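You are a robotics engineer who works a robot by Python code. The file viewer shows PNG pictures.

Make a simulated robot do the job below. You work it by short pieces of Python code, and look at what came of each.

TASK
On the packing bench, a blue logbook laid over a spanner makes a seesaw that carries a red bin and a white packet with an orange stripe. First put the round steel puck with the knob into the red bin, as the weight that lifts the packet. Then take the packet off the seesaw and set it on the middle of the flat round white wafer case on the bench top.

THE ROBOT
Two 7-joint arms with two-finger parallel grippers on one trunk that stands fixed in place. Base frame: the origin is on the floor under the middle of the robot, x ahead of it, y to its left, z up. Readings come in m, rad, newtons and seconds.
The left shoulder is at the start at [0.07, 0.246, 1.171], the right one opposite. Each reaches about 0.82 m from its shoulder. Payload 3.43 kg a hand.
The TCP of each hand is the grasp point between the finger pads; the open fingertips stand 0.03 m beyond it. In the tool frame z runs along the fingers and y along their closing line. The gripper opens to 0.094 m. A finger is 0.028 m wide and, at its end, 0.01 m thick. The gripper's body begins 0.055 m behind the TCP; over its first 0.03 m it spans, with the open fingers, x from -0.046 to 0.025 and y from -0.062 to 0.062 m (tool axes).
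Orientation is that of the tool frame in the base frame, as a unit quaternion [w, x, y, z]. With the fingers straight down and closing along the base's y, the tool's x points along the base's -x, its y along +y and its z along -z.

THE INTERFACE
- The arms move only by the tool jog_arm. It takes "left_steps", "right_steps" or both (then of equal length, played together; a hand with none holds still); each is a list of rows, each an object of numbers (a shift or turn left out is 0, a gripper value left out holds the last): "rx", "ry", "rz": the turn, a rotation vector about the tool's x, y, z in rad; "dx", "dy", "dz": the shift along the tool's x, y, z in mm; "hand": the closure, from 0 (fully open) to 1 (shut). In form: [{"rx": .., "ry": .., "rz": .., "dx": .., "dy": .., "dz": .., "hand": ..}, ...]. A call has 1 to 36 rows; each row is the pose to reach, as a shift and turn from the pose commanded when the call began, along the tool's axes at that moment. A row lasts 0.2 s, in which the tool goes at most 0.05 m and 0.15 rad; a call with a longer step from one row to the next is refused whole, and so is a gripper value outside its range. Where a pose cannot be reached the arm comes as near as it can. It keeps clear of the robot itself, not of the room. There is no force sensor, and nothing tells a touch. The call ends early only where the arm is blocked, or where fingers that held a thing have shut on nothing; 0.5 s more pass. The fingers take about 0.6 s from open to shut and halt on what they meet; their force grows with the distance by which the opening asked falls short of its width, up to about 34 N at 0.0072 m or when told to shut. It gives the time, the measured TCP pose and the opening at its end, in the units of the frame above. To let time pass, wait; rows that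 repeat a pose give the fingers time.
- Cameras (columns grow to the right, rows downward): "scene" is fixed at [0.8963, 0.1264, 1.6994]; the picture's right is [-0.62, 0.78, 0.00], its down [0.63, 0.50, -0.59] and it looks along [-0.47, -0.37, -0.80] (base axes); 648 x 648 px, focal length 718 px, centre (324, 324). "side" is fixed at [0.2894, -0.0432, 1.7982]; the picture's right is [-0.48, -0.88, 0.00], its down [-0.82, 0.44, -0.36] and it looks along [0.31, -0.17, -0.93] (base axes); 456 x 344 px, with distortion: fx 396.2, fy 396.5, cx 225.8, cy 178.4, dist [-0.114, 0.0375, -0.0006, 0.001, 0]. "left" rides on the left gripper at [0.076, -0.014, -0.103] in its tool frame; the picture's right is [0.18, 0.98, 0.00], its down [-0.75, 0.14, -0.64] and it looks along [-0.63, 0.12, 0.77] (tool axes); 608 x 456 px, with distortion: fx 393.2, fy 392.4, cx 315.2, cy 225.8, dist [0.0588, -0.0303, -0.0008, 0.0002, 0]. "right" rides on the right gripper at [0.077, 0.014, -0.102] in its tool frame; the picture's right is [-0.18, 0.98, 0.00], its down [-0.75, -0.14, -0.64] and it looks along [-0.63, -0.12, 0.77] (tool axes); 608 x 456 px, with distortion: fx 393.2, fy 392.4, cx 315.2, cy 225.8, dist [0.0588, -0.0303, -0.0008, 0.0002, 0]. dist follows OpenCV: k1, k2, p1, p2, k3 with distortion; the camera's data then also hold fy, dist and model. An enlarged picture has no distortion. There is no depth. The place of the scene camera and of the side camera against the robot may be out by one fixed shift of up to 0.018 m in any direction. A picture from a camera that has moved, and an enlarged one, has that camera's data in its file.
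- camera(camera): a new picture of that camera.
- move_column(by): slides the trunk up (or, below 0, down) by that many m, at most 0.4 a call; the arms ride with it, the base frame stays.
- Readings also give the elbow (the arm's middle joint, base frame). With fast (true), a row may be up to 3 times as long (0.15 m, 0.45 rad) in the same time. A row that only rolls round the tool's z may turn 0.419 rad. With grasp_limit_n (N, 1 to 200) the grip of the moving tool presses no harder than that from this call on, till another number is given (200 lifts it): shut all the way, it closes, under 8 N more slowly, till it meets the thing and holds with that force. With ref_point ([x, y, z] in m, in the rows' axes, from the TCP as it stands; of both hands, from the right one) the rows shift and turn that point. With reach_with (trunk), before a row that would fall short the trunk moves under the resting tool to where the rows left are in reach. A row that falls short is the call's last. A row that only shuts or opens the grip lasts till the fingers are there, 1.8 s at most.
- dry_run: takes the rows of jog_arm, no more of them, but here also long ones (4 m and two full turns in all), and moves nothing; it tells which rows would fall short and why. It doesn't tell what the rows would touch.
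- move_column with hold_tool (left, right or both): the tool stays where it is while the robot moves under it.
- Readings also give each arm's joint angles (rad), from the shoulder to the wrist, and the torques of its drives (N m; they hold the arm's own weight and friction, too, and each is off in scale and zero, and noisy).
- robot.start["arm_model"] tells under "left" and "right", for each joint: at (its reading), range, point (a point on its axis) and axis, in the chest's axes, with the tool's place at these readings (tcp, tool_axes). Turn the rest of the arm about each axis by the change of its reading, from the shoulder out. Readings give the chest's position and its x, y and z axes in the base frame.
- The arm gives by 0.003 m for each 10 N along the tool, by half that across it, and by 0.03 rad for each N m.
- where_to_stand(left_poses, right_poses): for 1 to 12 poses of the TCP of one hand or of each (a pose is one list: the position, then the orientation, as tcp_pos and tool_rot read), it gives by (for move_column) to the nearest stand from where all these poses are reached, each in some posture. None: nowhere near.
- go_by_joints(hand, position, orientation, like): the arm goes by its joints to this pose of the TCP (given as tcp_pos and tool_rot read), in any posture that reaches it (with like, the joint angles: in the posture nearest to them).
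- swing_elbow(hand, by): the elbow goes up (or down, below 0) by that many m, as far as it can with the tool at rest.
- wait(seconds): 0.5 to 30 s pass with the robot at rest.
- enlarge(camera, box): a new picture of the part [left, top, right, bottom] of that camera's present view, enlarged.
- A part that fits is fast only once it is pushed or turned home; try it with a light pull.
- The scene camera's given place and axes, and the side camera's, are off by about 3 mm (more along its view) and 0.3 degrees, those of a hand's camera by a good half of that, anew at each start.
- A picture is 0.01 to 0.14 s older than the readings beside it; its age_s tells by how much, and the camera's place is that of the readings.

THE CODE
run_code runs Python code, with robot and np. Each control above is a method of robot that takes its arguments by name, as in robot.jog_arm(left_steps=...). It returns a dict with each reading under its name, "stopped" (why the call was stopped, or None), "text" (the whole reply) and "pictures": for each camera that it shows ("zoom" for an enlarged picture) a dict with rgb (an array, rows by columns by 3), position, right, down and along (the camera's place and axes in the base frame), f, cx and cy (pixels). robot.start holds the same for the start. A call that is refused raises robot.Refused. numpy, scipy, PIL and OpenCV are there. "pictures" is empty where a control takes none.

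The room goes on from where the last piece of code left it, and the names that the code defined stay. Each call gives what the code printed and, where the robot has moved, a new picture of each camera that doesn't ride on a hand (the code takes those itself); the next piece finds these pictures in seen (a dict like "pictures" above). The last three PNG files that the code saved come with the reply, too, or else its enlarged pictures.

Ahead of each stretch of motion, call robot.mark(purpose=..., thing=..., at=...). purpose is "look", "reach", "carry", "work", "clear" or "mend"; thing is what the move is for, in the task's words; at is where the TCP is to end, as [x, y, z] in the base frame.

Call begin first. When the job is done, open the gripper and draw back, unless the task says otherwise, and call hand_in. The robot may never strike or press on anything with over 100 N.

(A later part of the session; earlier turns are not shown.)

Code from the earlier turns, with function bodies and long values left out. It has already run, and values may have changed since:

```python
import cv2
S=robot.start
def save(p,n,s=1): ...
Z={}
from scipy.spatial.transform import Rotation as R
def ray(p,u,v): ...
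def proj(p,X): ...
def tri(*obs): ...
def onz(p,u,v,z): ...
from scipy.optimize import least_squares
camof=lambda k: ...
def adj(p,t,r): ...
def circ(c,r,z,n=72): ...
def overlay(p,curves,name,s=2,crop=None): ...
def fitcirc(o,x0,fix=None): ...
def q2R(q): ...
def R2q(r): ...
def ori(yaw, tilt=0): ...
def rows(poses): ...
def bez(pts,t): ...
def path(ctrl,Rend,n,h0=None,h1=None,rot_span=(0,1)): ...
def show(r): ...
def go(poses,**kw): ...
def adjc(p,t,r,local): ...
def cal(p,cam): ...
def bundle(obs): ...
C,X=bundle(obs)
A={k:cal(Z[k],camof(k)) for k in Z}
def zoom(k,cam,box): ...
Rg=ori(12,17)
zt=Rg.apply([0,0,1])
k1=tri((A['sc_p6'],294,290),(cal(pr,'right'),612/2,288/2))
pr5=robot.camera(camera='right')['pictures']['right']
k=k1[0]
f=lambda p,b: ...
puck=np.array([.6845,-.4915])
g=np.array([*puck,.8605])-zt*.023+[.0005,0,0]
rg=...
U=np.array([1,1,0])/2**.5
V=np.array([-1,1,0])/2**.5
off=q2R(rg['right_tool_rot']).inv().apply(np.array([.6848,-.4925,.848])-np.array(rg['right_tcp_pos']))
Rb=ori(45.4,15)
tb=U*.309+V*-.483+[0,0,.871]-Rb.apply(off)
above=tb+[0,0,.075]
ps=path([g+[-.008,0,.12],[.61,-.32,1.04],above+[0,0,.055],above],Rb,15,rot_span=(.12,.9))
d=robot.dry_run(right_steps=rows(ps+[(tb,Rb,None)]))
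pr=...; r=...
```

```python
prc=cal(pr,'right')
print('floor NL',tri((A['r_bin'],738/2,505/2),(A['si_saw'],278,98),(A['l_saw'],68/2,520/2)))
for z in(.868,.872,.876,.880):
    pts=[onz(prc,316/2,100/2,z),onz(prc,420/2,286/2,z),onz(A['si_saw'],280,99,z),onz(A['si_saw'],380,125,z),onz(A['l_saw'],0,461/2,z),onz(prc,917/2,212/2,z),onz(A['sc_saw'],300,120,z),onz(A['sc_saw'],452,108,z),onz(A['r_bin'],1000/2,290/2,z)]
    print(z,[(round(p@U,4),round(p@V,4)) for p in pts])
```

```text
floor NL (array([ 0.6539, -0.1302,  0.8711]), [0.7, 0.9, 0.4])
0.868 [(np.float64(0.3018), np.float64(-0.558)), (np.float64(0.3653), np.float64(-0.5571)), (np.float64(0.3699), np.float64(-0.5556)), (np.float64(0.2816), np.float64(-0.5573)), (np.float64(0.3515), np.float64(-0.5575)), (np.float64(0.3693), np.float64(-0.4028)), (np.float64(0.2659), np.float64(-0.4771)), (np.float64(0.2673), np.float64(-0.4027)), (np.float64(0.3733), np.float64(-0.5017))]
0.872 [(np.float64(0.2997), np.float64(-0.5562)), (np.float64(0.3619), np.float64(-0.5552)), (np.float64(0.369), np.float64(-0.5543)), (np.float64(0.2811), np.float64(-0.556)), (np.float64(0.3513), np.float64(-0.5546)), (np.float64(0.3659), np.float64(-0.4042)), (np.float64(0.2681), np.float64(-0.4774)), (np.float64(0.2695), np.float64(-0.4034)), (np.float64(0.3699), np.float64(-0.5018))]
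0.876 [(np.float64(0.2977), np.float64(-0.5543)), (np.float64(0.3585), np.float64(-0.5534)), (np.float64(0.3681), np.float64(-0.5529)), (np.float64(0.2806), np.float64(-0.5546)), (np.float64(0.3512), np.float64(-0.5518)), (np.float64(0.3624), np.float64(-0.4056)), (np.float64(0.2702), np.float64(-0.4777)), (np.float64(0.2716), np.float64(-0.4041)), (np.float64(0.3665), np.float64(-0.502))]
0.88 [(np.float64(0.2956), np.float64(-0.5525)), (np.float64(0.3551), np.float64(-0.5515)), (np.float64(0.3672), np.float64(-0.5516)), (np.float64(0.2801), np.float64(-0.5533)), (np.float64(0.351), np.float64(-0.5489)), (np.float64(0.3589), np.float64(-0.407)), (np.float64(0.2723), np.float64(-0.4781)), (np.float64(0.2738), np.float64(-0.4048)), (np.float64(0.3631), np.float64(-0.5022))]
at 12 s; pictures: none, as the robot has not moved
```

```python
ps=path([tb],Rb,7)
robot.mark(purpose='carry',thing='round steel puck with the knob',at=tb.tolist())
r=go(ps)
save(zoom('sc_b2','scene',[230,340,490,620]),'a.png',1)
if r['stopped'] is None:
    robot.mark(purpose='clear',thing='round steel puck with the knob',at=tb.tolist())
    r=go([(tb,Rb,.3)])
pr=robot.camera(camera='right')['pictures']['right']; save(pr,'r1.png',2)
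save(zoom('sc_b3','scene',[230,340,490,620]),'b.png',1)
```

```text
stopped None t 13.4 tcp [0.5571, -0.1245, 0.9059] [0.122, -0.382, 0.915, 0.049] gap 0.0466 
 q [1.73, 0.653, 1.141, 1.653, 1.312, 1.14, 3.019] tau [15.91, -1.72, 8.43, -1.77, 0.01, -0.24, 0.18] elbow [0.3136, -0.4027, 1.1984] chest [-0.0, -0.0009, 1.1712]
 err mm [-0.1  1.4  0.1] rot deg [-0.07 -0.22 -0.11]
stopped None t 14.0 tcp [0.557, -0.1253, 0.9048] [0.122, -0.382, 0.915, 0.05] gap 0.0657 
 q [1.728, 0.653, 1.141, 1.651, 1.311, 1.136, 3.021] tau [15.42, -1.69, 7.85, -2.25, 0.11, 0.01, 0.13] elbow [0.3136, -0.4027, 1.1984] chest [-0.0003, -0.0007, 1.1712]
 err mm [-0.2  0.6 -1. ] rot deg [ 0.04 -0.17 -0.09]
at 14 s; pictures: scene, side, a.png, r1.png, b.png
```

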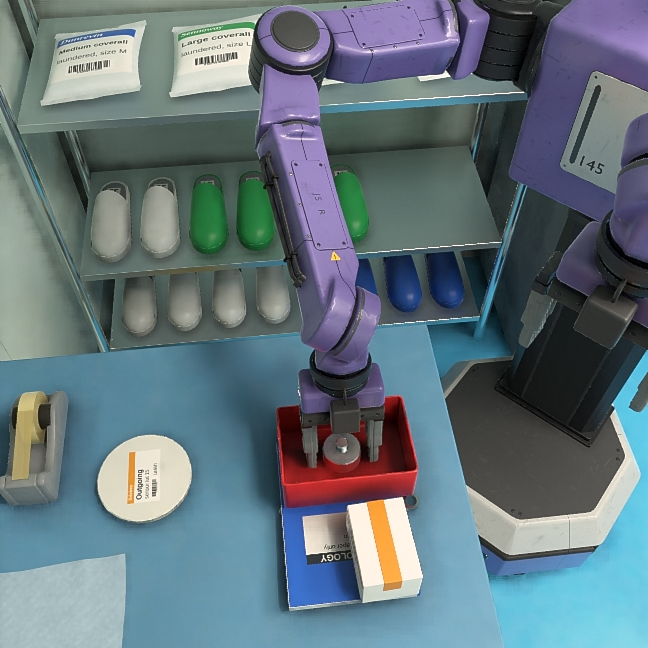

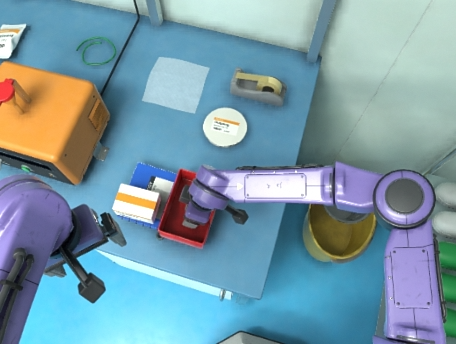

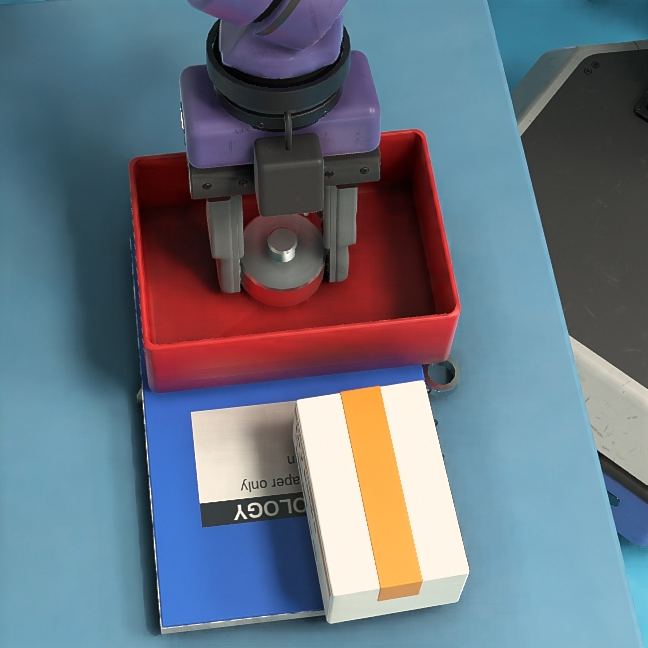

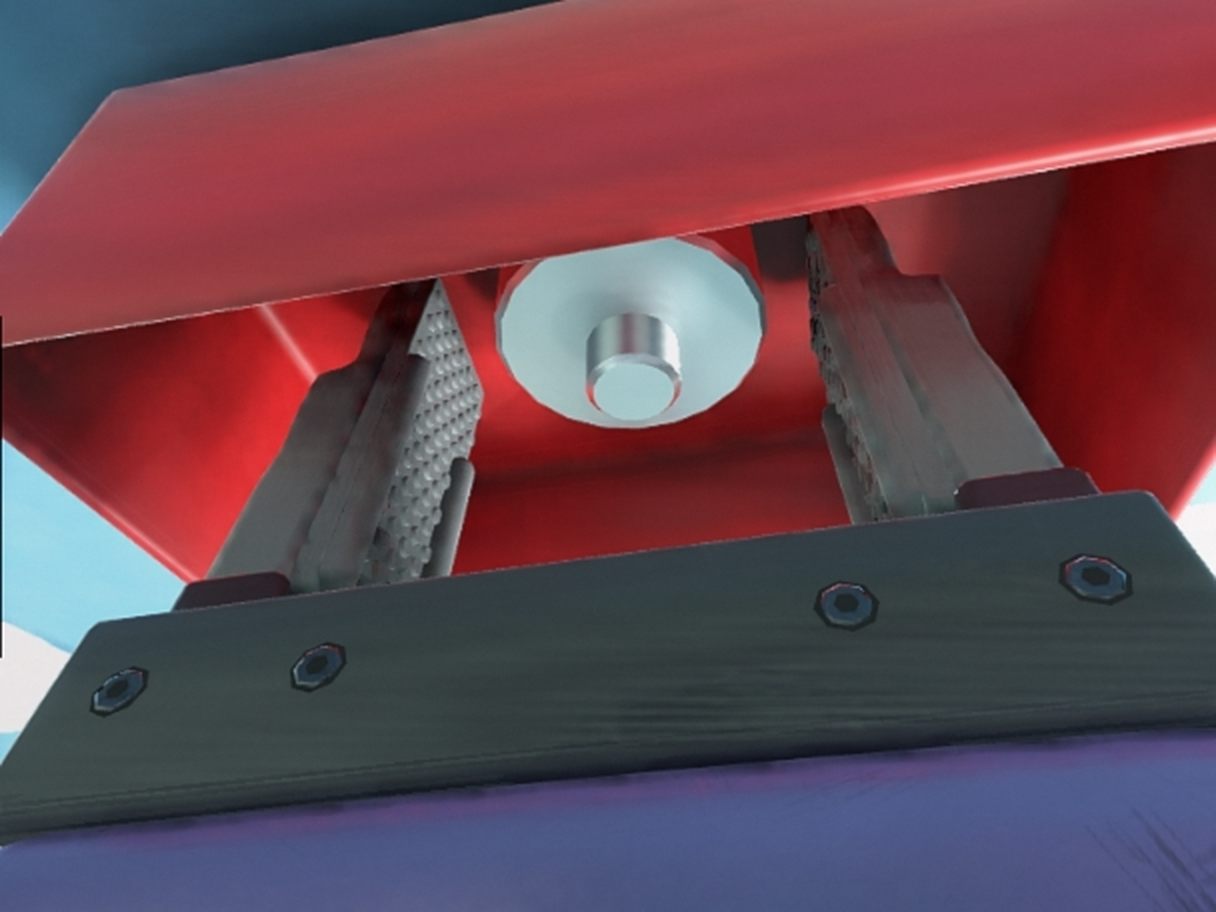

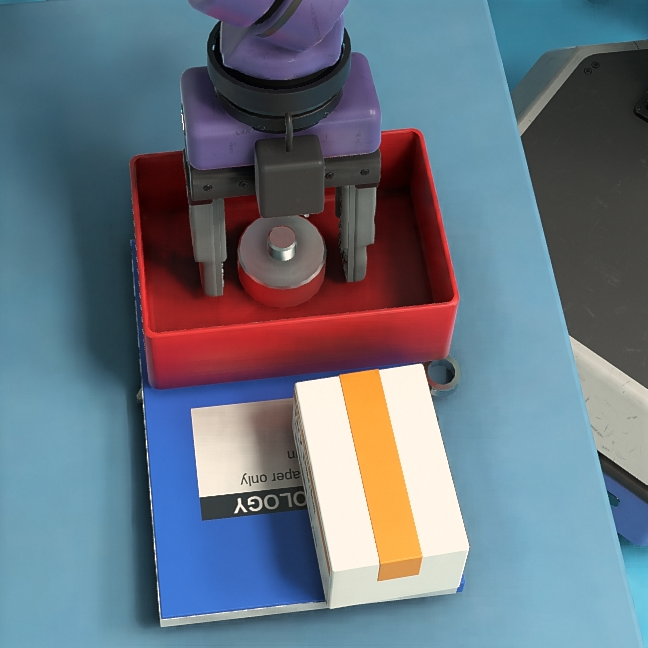

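```python
save(zoom('sc_k','scene',[275,470,435,630]),'a.png',2)
save(zoom('si_k','side',[100,155,195,240]),'b.png',2)
save(zoom('l_k','left',[140,35,310,210]),'c.png',2)
```

```text
at 14 s; pictures: a.png, b.png, c.png
```

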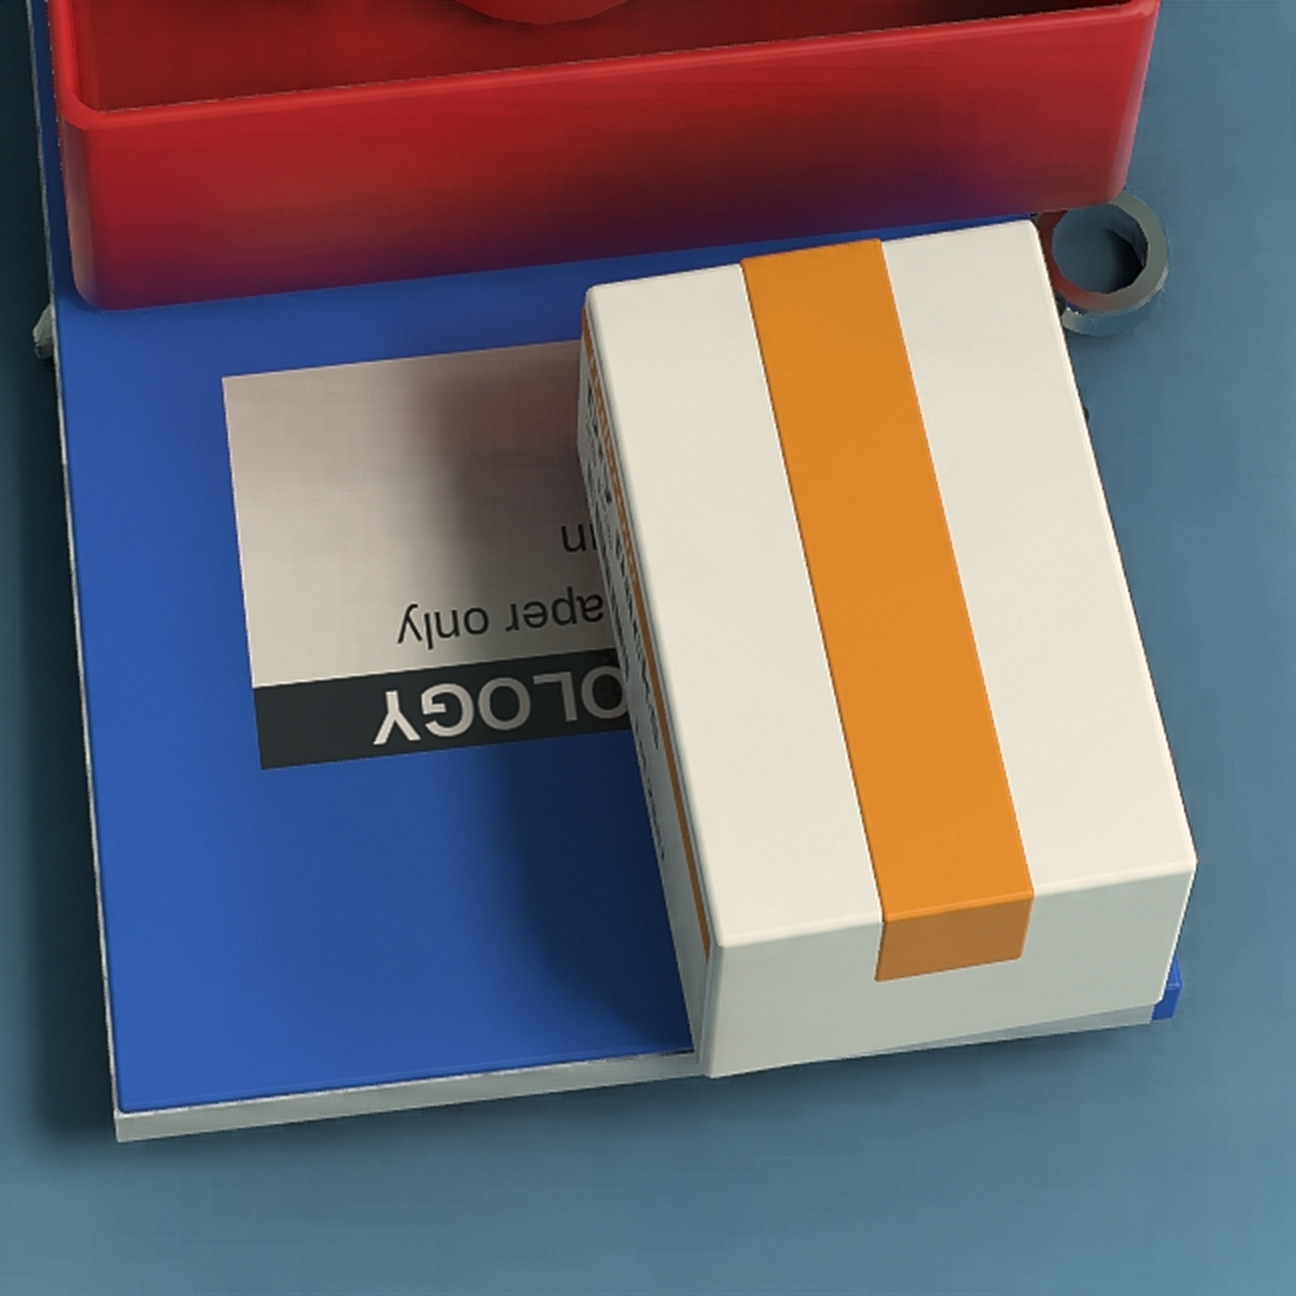

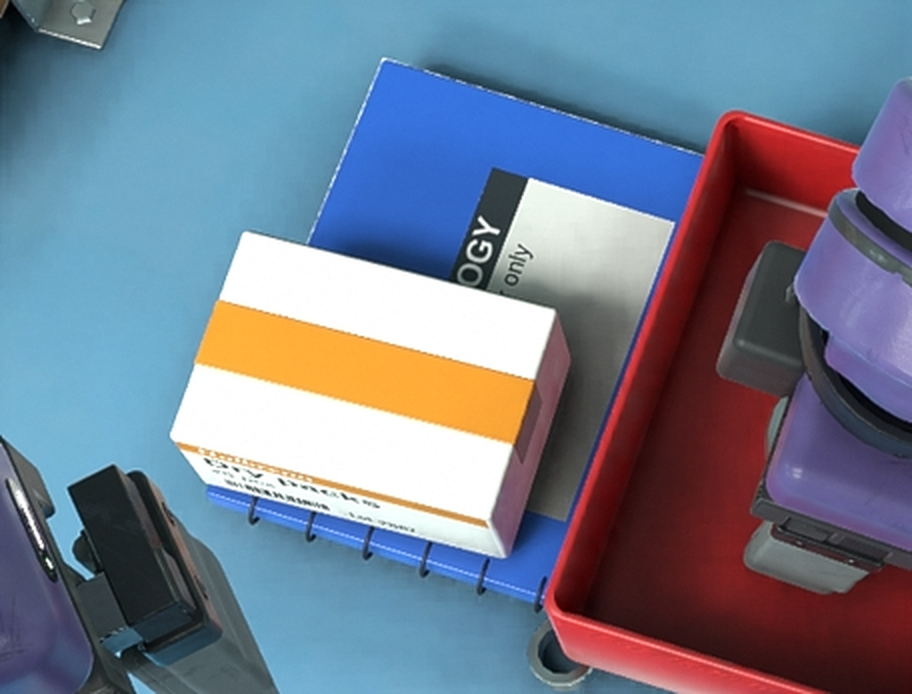

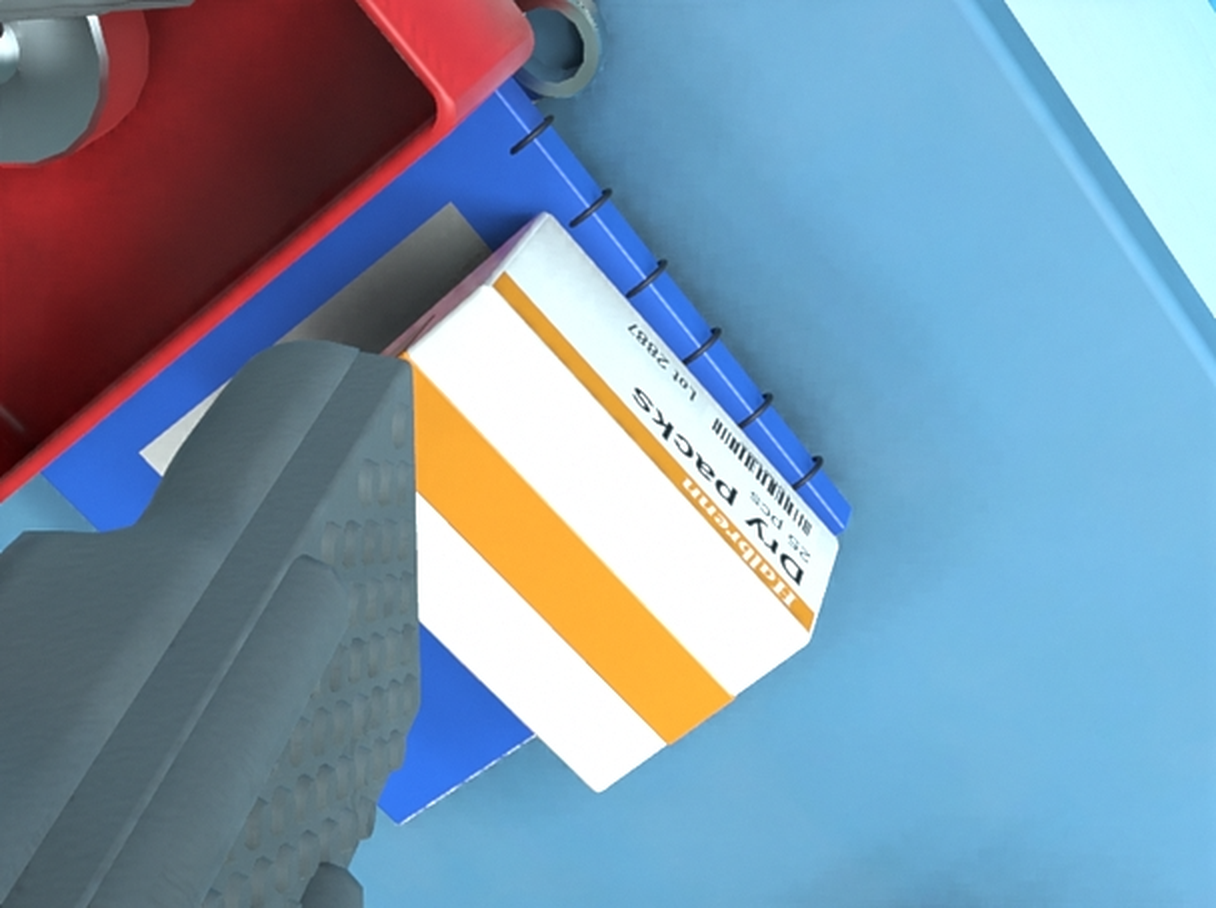

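```python
def T(**kw): return tri(*[(A[k],u/2,v/2) for k,(u,v) in kw.items()])
c=[T(sc_k=(586,287),si_k=(555,309)),T(sc_k=(1034,220),si_k=(490,515),l_k=(488,284)),T(sc_k=(1196,863),si_k=(171,436),l_k=(810,643)),T(sc_k=(718,947),si_k=(245,232),l_k=(598,793))]
for x in c: print(x)
c=np.array([x[0] for x in c]); ctop=c.mean(0)
ex=c[2]-c[1]+c[3]-c[0]; Lp=np.linalg.norm(ex)/2; ex/=2*Lp
ey=c[1]-c[0]+c[2]-c[3]; Wp=np.linalg.norm(ey)/2; ey/=2*Wp
print(ctop,Lp,Wp,ex,ey,'yaw',np.degrees(np.arctan2(ex[1],ex[0])),np.degrees(np.arctan2(-ey[0],ey[1])),'pitch',np.degrees(np.arcsin(ex[2])))
b2=T(si_k=(507,558),l_k=(545,211)); b3=T(sc_k=(1163,1001),l_k=(839,541)); print(b2,b3,np.linalg.norm(b2[0]-c[1]),np.linalg.norm(b3[0]-c[2]))
print('book',T(sc_k=(119,1111),si_k=(385,60),l_k=(398,824)),'rimNR',T(sc_k=(1155,8),si_k=(549,610),l_k=(447,120)))
o=[('sc_puck',135,500),('sc_puck',474,455),('sc_puck',325,323),('sc_puck',280,635)]+[('si_puck',u/2,v/2) for u,v in[(69,325),(428,325),(250,165),(250,485)]]+[('r_puck',u/2,v/2) for u,v in [(607,590),(830,774),(930,329),(1050,707)]]+[('r_w5',u/2,v/2) for u,v in[(760,326),(530,360),(975,342),(275,487)]]
wf=fitcirc(o,[.73,-.29,.863,.06]);print('wafer',wf)
pitch=np.degrees(np.arcsin(ex[2])); yaw=np.degrees(np.arctan2(ex[1],ex[0]))
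n=np.cross(ex,ey); n/=np.linalg.norm(n)
for t1,y2 in [(15,20),(18,20),(20,20),(22,20),(25,20),(20,0),(18,0)]:
    R1=ori(yaw,t1); gp=ctop-n*.022-R1.apply([0,0,.012]); R2=ori(y2,t1-pitch); pp=np.array([*wf[0][:2],.8605+.026])-R2.apply([0,0,.012])
    ps=[(tb+[0,0,.08],Rb,None),(gp+[-.01,-.01,.07],R1,None),(gp,R1,None),(gp+[0,0,.06],R1,None),(pp+[0,0,.06],R2,None),(pp,R2,None)]
    print(t1,y2,gp,pp,robot.dry_run(right_steps=rows(ps))['text'],'\n')
```

```text
(array([ 0.6255, -0.0635,  0.9187]), [0.0, 0.0])
(array([ 0.5774, -0.0204,  0.9175]), [0.4, 1.1, 0.8])
(array([0.6403, 0.0493, 0.9249]), [0.1, 0.4, 0.3])
(array([0.6882, 0.0063, 0.924 ]), [0.2, 0.2, 0.1])
[ 0.6329 -0.0071  0.9213] 0.09404099465838911 0.06447495739552396 [0.6675 0.7415 0.0677] [-0.7441  0.6681 -0.0024] yaw 48.003835899239 48.07894550883328 pitch 3.8844663982491667
(array([ 0.5792, -0.0181,  0.8704]), [0.3, 0.3]) (array([0.6423, 0.0518, 0.8742]), [0.3, 0.3]) 0.04717062555400075 0.050801035266577
book (array([ 0.744 , -0.0517,  0.8735]), [0.4, 0.2, 0.1]) rimNR (array([ 0.5432, -0.0244,  0.9265]), [0.8, 0.5, 1.0])
wafer (array([ 0.7349, -0.2998,  0.8588,  0.0589]), array([-0.4, -0. , -0.2, -0.3, -0.5, -0.2,  0.1, -0.2, -1. ,  0.5, -0.2,
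        0.7,  0.2,  0.4,  0.7,  0.4]))
15 20 [ 0.6318 -0.0083  0.9109] [ 0.7328 -0.3006  0.8983] right hand would fall short: row 5, 6 (row 5: the arm is stretched; short by 0.014 m and 0.017 rad; no clear posture reaches the last pose from here; it does with the tool turned by [0.175, -0.489, 0.0] rad about the base axes; with reach_with the robot looks for a place from which the rows are in reach) 

18 20 [ 0.6314 -0.0088  0.9107] [ 0.7322 -0.3008  0.8981] right hand would fall short: row 6 (row 6: the arm is stretched; short by 0.01 m and 0.0 rad; the last pose is in reach with the trunk moved by -0.05 m; with reach_with the robot looks for a place from which the rows are in reach) 

20 20 [ 0.6311 -0.009   0.9106] [ 0.7318 -0.301   0.898 ] every row is in reach 

22 20 [ 0.6309 -0.0093  0.9104] [ 0.7314 -0.3011  0.8979] every row is in reach 

25 20 [ 0.6305 -0.0098  0.9102] [ 0.7309 -0.3013  0.8977] every row is in reach 

20 0 [ 0.6311 -0.009   0.9106] [ 0.7316 -0.2998  0.898 ] every row is in reach 

18 0 [ 0.6314 -0.0088  0.9107] [ 0.732  -0.2998  0.8981] every row is in reach
at 14 s; pictures: scene, side
```

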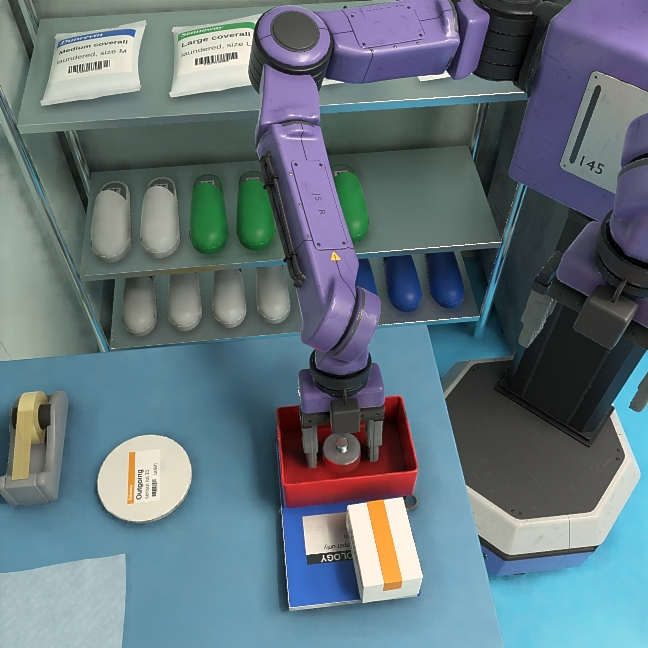

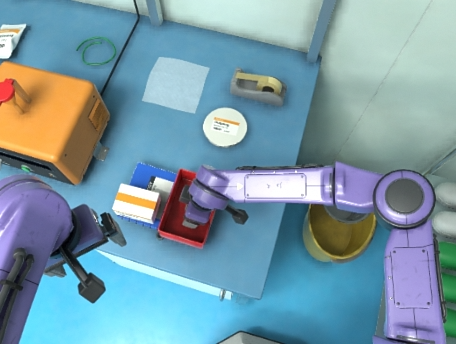

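```python
M=S['arm_model']['right']; chest=np.array([0,-.0008,1.1712])
def fk(q):
    Rm=np.eye(3); t=np.zeros(3); pts=[]
    for i in range(7):
        a=np.array(M['axis'][i]); a=a/np.linalg.norm(a); p=np.array(M['point'][i]); pts.append(Rm@p+t+chest)
        Ri=R.from_rotvec(a*(q[i]-M['at'][i])).as_matrix()
        t=t+Rm@(p-Ri@p); Rm=Rm@Ri
    return Rm@M['tcp']+t+chest,Rm@np.array(M['tool_axes']).T,pts
q0=np.array(r['right_joint angles']); print(fk(q0)[0],r['right_tcp_pos'])
def ik(p,Rt,q0,lim=True):
    lo,hi=np.array(M['range']).T
    if not lim: lo,hi=lo-3,hi+3
    def f(q):
        x,m,_=fk(q); return np.r_[(x-p)*1000,(R.from_matrix(m)*Rt.inv()).as_rotvec()*300,(q-q0)*.5]
    s=least_squares(f,np.clip(q0,lo+1e-3,hi-1e-3),bounds=(lo,hi)); return s.x,np.linalg.norm(s.fun[:6]),fk(s.x)[2][3]
for t1 in(20,22,25):
    R1=ori(yaw,t1); gp=ctop-n*.022-R1.apply([0,0,.012]); R2=ori(20,t1-pitch); pp=np.array([*wf[0][:2],.8605+.026])-R2.apply([0,0,.012])
    for p_,R_ in[(gp+[-.04,-.05,.085],R1),(gp,R1),(pp,R2)]:
        print(t1,ik(p_,R_,q0),ik(p_,R_,q0,False)[0][6])
```

```text
[ 0.5579 -0.1257  0.9055] [0.557, -0.1253, 0.9048]
20 (array([1.8104, 0.4957, 1.2595, 1.5011, 1.4123, 1.2323, 2.9312]), np.float64(0.0006133316805646842), array([ 0.3325, -0.3598,  1.2262])) 2.9312060421317896
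20 (array([1.6045, 0.2385, 1.256 , 1.1429, 1.411 , 1.1223, 2.8839]), np.float64(0.0017829008673867148), array([ 0.358 , -0.2879,  1.1719])) 2.8838886116491147
20 (array([1.4814, 0.3257, 1.3011, 0.4055, 1.5349, 1.3049, 2.4667]), np.float64(0.01609365287389331), array([ 0.3515, -0.3125,  1.1382])) 2.466736356869414
22 (array([1.8028, 0.5205, 1.2667, 1.5303, 1.4015, 1.1918, 2.9567]), np.float64(0.00048086718990170266), array([ 0.3301, -0.3664,  1.2237])) 2.9566780556645686
22 (array([1.5997, 0.2651, 1.2621, 1.1798, 1.3998, 1.0776, 2.9153]), np.float64(0.001553012794978361), array([ 0.3568, -0.2955,  1.1706])) 2.915255262543747
22 (array([1.4956, 0.3977, 1.2977, 0.5351, 1.537 , 1.2359, 2.5442]), np.float64(0.008951637497280085), array([ 0.3465, -0.3327,  1.1425])) 2.544207098326076
25 (array([1.7903, 0.5567, 1.2769, 1.572 , 1.3836, 1.1311, 2.9943]), np.float64(0.0002954909592300238), array([ 0.3263, -0.3758,  1.2198])) 2.9943284213642785
25 (array([1.5908, 0.3031, 1.2707, 1.231 , 1.3807, 1.0111, 2.9612]), np.float64(0.0012545944925582244), array([ 0.3548, -0.3063,  1.1683])) 2.9612072195282764
25 (array([1.5047, 0.4729, 1.3004, 0.6646, 1.5364, 1.1468, 2.6256]), np.float64(0.005688442210320848), array([ 0.3395, -0.3534,  1.1456])) 2.625641025994414
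at 14 s; pictures: none, as the robot has not moved
```

```python
t1=23; R1=ori(yaw,t1); gp=ctop-n*.023-R1.apply([0,0,.012])
pre=gp+[-.004,-.004,.055]
ps=path([tb+[-.002,-.002,.12],pre+[-.02,-.03,.065],pre],R1,11,rot_span=(.3,.95))
hs=[.3,.3,.3,.25,.15,.05,0,0,0,0,0]
ps=[(p,r_,h) for (p,r_,_),h in zip(ps,hs)]
for p,r_,h in ps:
    b=p+r_.apply([-.014,0,.03]); b2=p+r_.apply([.014,0,.03]); print(p.round(3),'front tip u',round(b@U,3),'v',round(b@V,3),'z',round(b[2],3),round(b2[2],3))
d=robot.dry_run(right_steps=rows(ps+[(gp,R1,None)])); print(d['text'])
```

```text
[ 0.557 -0.126  0.912] front tip u 0.326 v -0.483 z 0.887 0.88
[ 0.557 -0.125  0.926] front tip u 0.327 v -0.483 z 0.901 0.894
[ 0.559 -0.123  0.946] front tip u 0.33 v -0.482 z 0.921 0.914
[ 0.563 -0.116  0.97 ] front tip u 0.338 v -0.48 z 0.944 0.937
[ 0.572 -0.101  0.992] front tip u 0.355 v -0.476 z 0.967 0.959
[ 0.585 -0.079  1.005] front tip u 0.381 v -0.469 z 0.981 0.972
[ 0.6   -0.055  1.004] front tip u 0.408 v -0.463 z 0.981 0.971
[ 0.612 -0.036  0.994] front tip u 0.431 v -0.457 z 0.971 0.961
[ 0.62  -0.023  0.981] front tip u 0.446 v -0.454 z 0.959 0.948
[ 0.625 -0.016  0.97 ] front tip u 0.455 v -0.452 z 0.948 0.937
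[ 0.627 -0.013  0.964] front tip u 0.458 v -0.451 z 0.942 0.931
every row is in reach
at 14 s; pictures: scene, side
```

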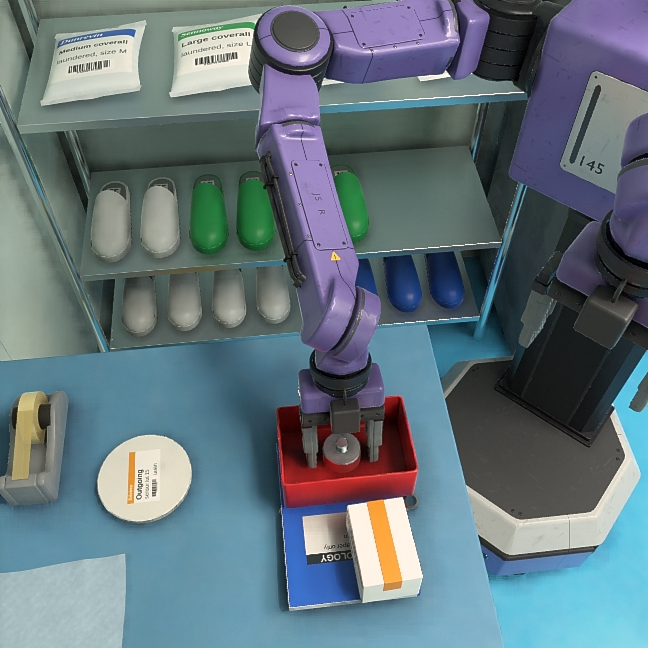

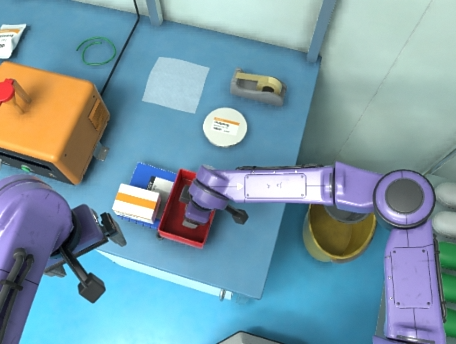

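```python
robot.mark(purpose='reach',thing='white packet with an orange stripe',at=gp.tolist())
r=go(ps)
pr=robot.camera(camera='right')['pictures']['right']
top=np.r_[c,c[:1]]
overlay(cal(pr,'right'),[top,top-n*.049],'r1.png')
overlay(zoom('sc_b4','scene',[230,360,490,620]),[top],'a.png',1)
```

```text
stopped None t 16.7 tcp [0.6267, -0.0121, 0.9649] [0.182, -0.399, 0.895, 0.079] gap 0.0936 
 q [1.702, 0.314, 1.285, 1.262, 1.419, 1.148, 2.913] tau [17.49, -0.95, 7.65, -2.49, -0.02, -0.23, 0.2] elbow [0.354, -0.3106, 1.1998] chest [-0.0002, -0.0007, 1.1712]
 err mm [-0.1  1.3  0.5] rot deg [-0.23 -0.09  0.01]
at 17 s; pictures: scene, side, r1.png, a.png
```

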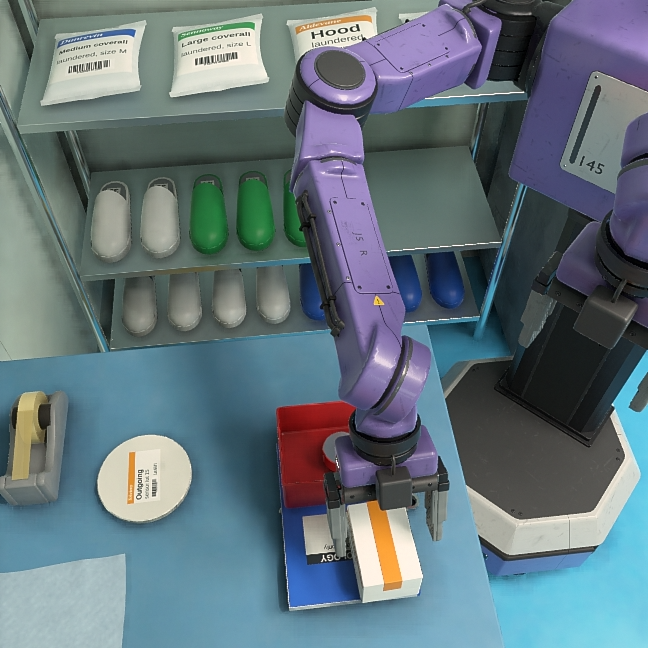

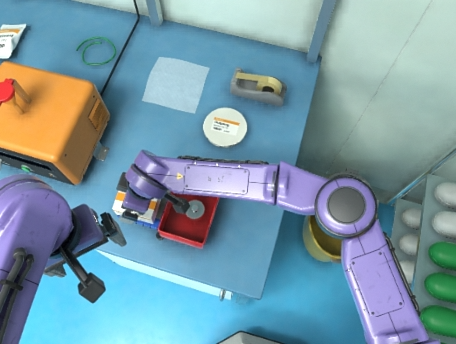

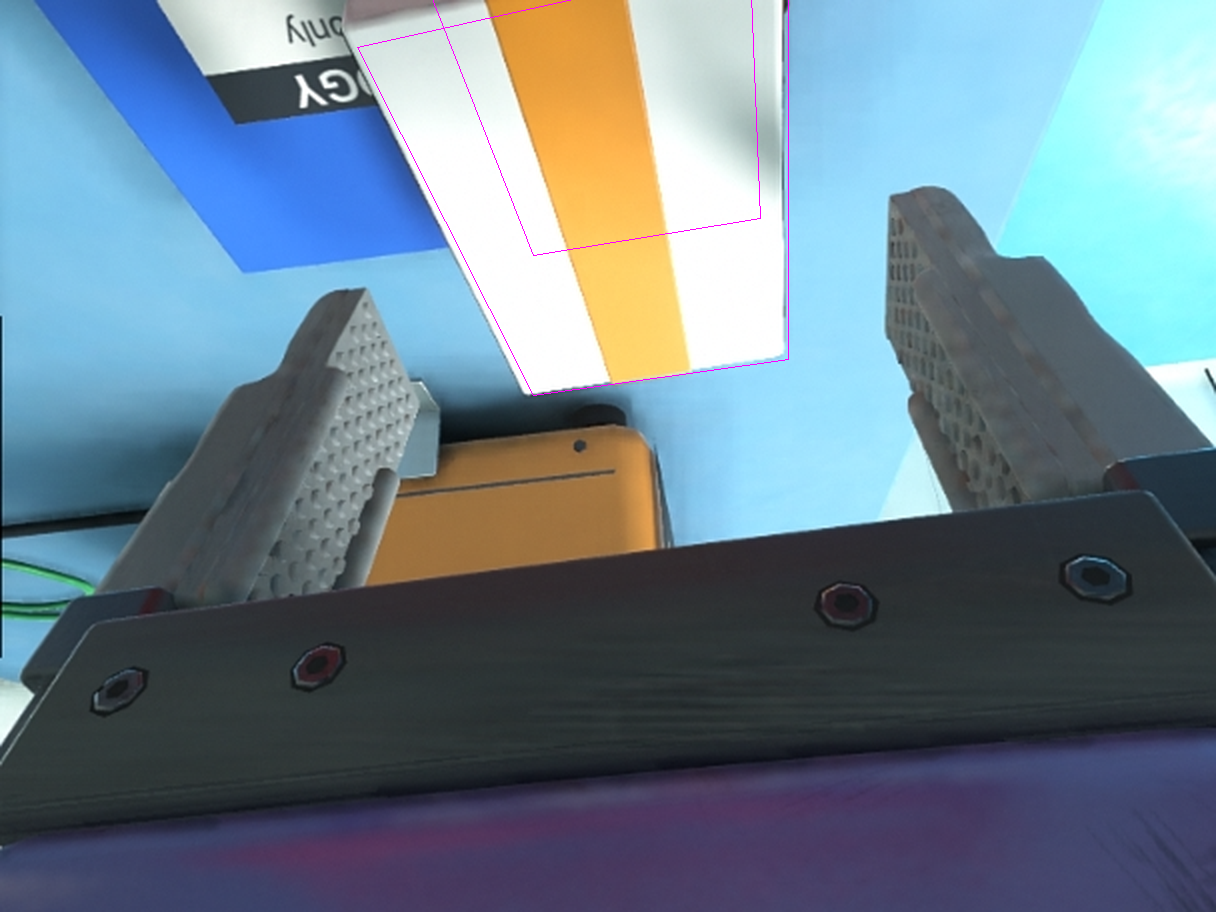

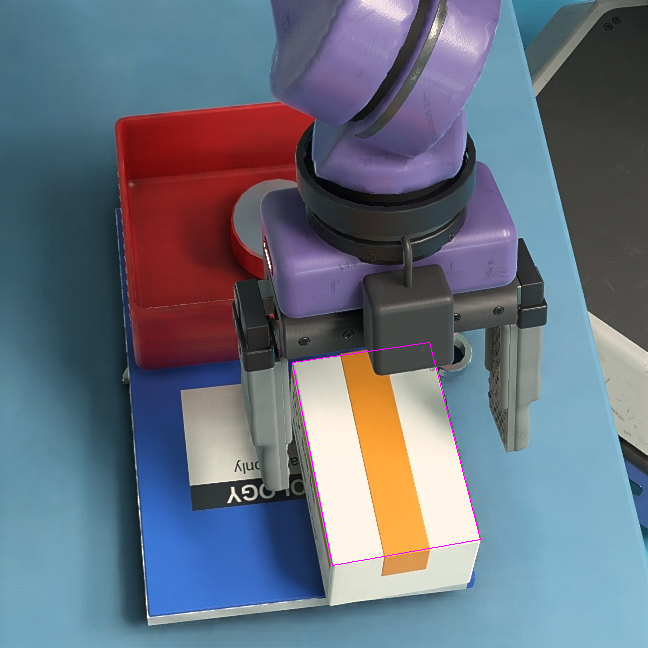

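```python
gp=gp+[0,0,.003]-ey*.0012
robot.mark(purpose='reach',thing='white packet with an orange stripe',at=gp.tolist())
r=go(path([gp],R1,5)+[(gp,R1,1.0)],grasp_limit_n=16); rg2=r
pr=robot.camera(camera='right')['pictures']['right']; pg2=pr
overlay(cal(pr,'right'),[top],'r1.png')
overlay(zoom('sc_b5','scene',[230,360,490,620]),[top],'a.png',1)
overlay(zoom('l_k2','left',[100,0,320,210]),[top],'b.png',2)
```

```text
stopped None t 19.9 tcp [0.631, -0.0092, 0.9125] [0.182, -0.399, 0.895, 0.079] gap 0.0691 
 q [1.6, 0.276, 1.265, 1.194, 1.396, 1.063, 2.925] tau [17.88, -1.04, 7.14, -2.37, 0.07, -0.15, 0.16] elbow [0.3568, -0.2983, 1.1705] chest [-0.0003, -0.0007, 1.1712]
 err mm [-0.7  1.   0.1] rot deg [-0.23 -0.09  0.01]
at 20 s; pictures: scene, side, r1.png, a.png, b.png
```

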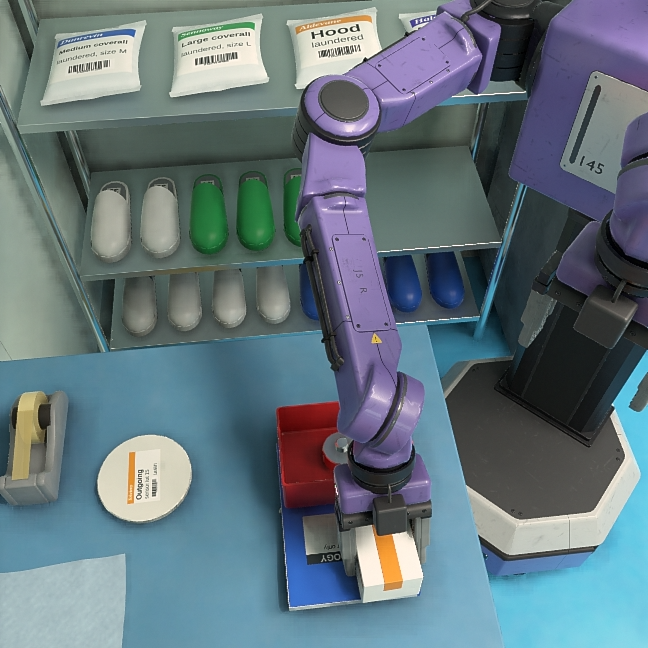

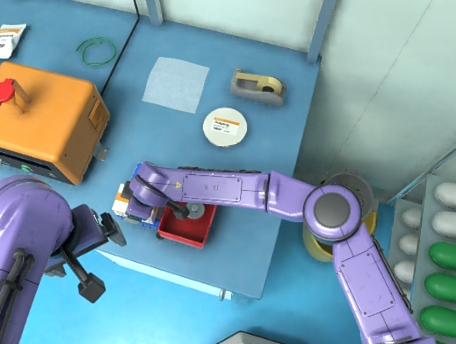

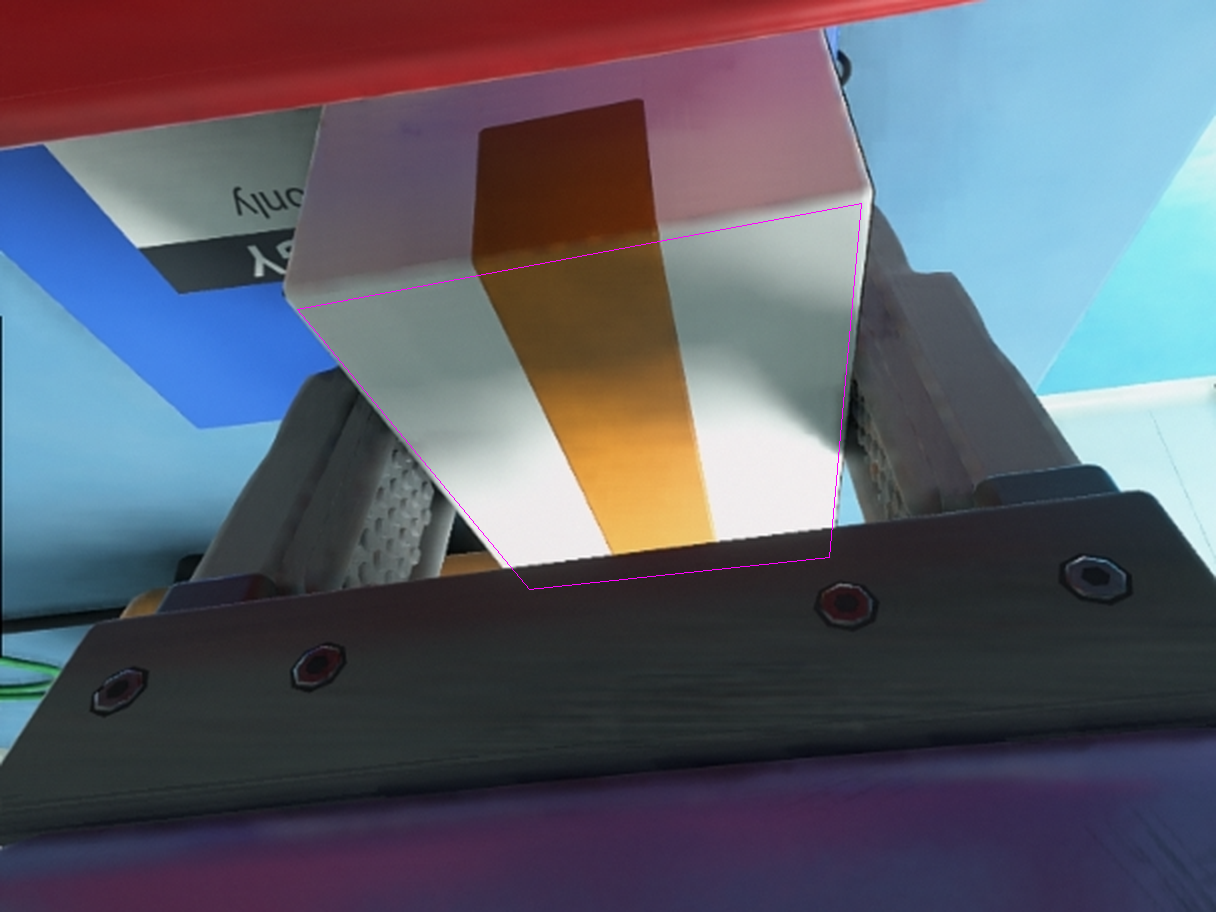

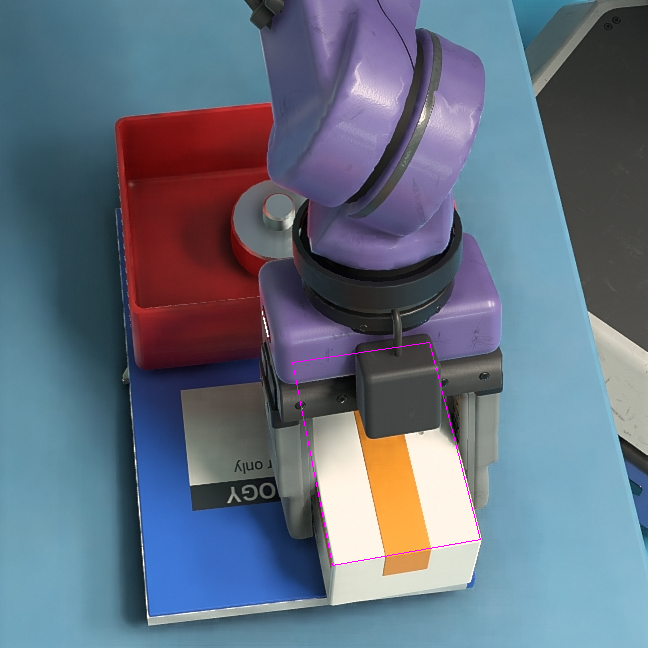

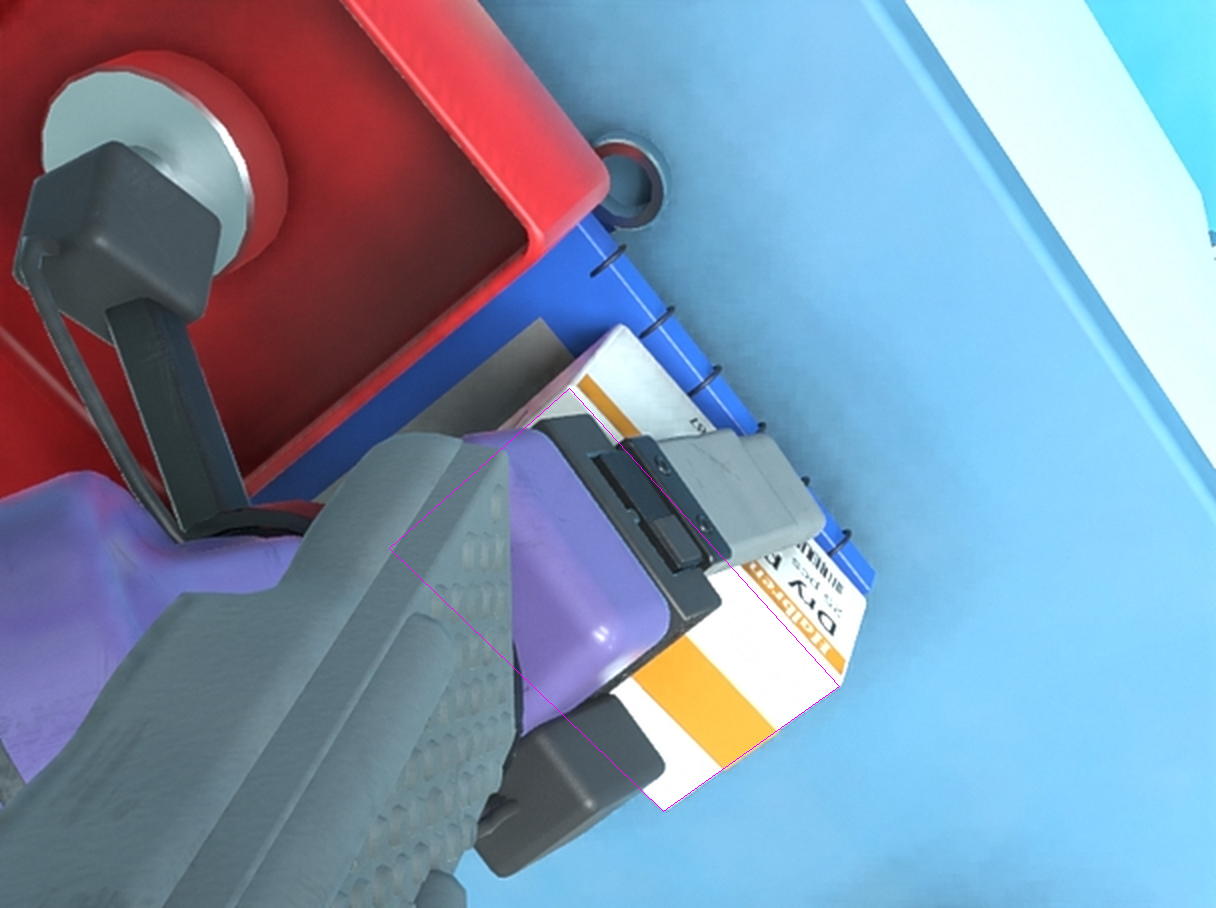

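```python
save(zoom('r_g1','right',[130,160,290,300]),'a.png',1.5)
save(zoom('r_g2','right',[370,90,520,280]),'b.png',1.5)
save(zoom('sc_g','scene',[330,505,440,615]),'c.png',1.5)
print(rg2['text'])
```

```text
time: 19.9
left_tcp_pos: [0.4846, 0.0762, 1.2087]
left_tool_rot: [0.0, 0.0, 1.0, 0.0]
left_finger_gap: 0.0941
left_joint angles: [2.738, 0.112, 0.621, 1.477, 0.185, -1.674, 1.119]
left_joint torques: [11.95, 2.72, 1.94, -8.22, 0.01, 0.13, -0.14]
left_elbow: [0.2089, 0.2608, 1.4252]
right_tcp_pos: [0.631, -0.0092, 0.9125]
right_tool_rot: [0.182, -0.399, 0.895, 0.079]
right_finger_gap: 0.0691
right_joint angles: [1.6, 0.276, 1.265, 1.194, 1.396, 1.063, 2.925]
right_joint torques: [17.88, -1.04, 7.14, -2.37, 0.07, -0.15, 0.16]
right_elbow: [0.3568, -0.2983, 1.1705]
right joints allow a turn about the tool's z of: [0.0, -5.934]
trunk travel left (down, up): [-0.751, 0.089]
chest position: [-0.0003, -0.0007, 1.1712]
chest axes: [[1.0, 0.0, -0.0001], [0.0, 1.0, 0.0], [0.0001, 0.0, 1.0]]
at 20 s; pictures: a.png, b.png, c.png
```

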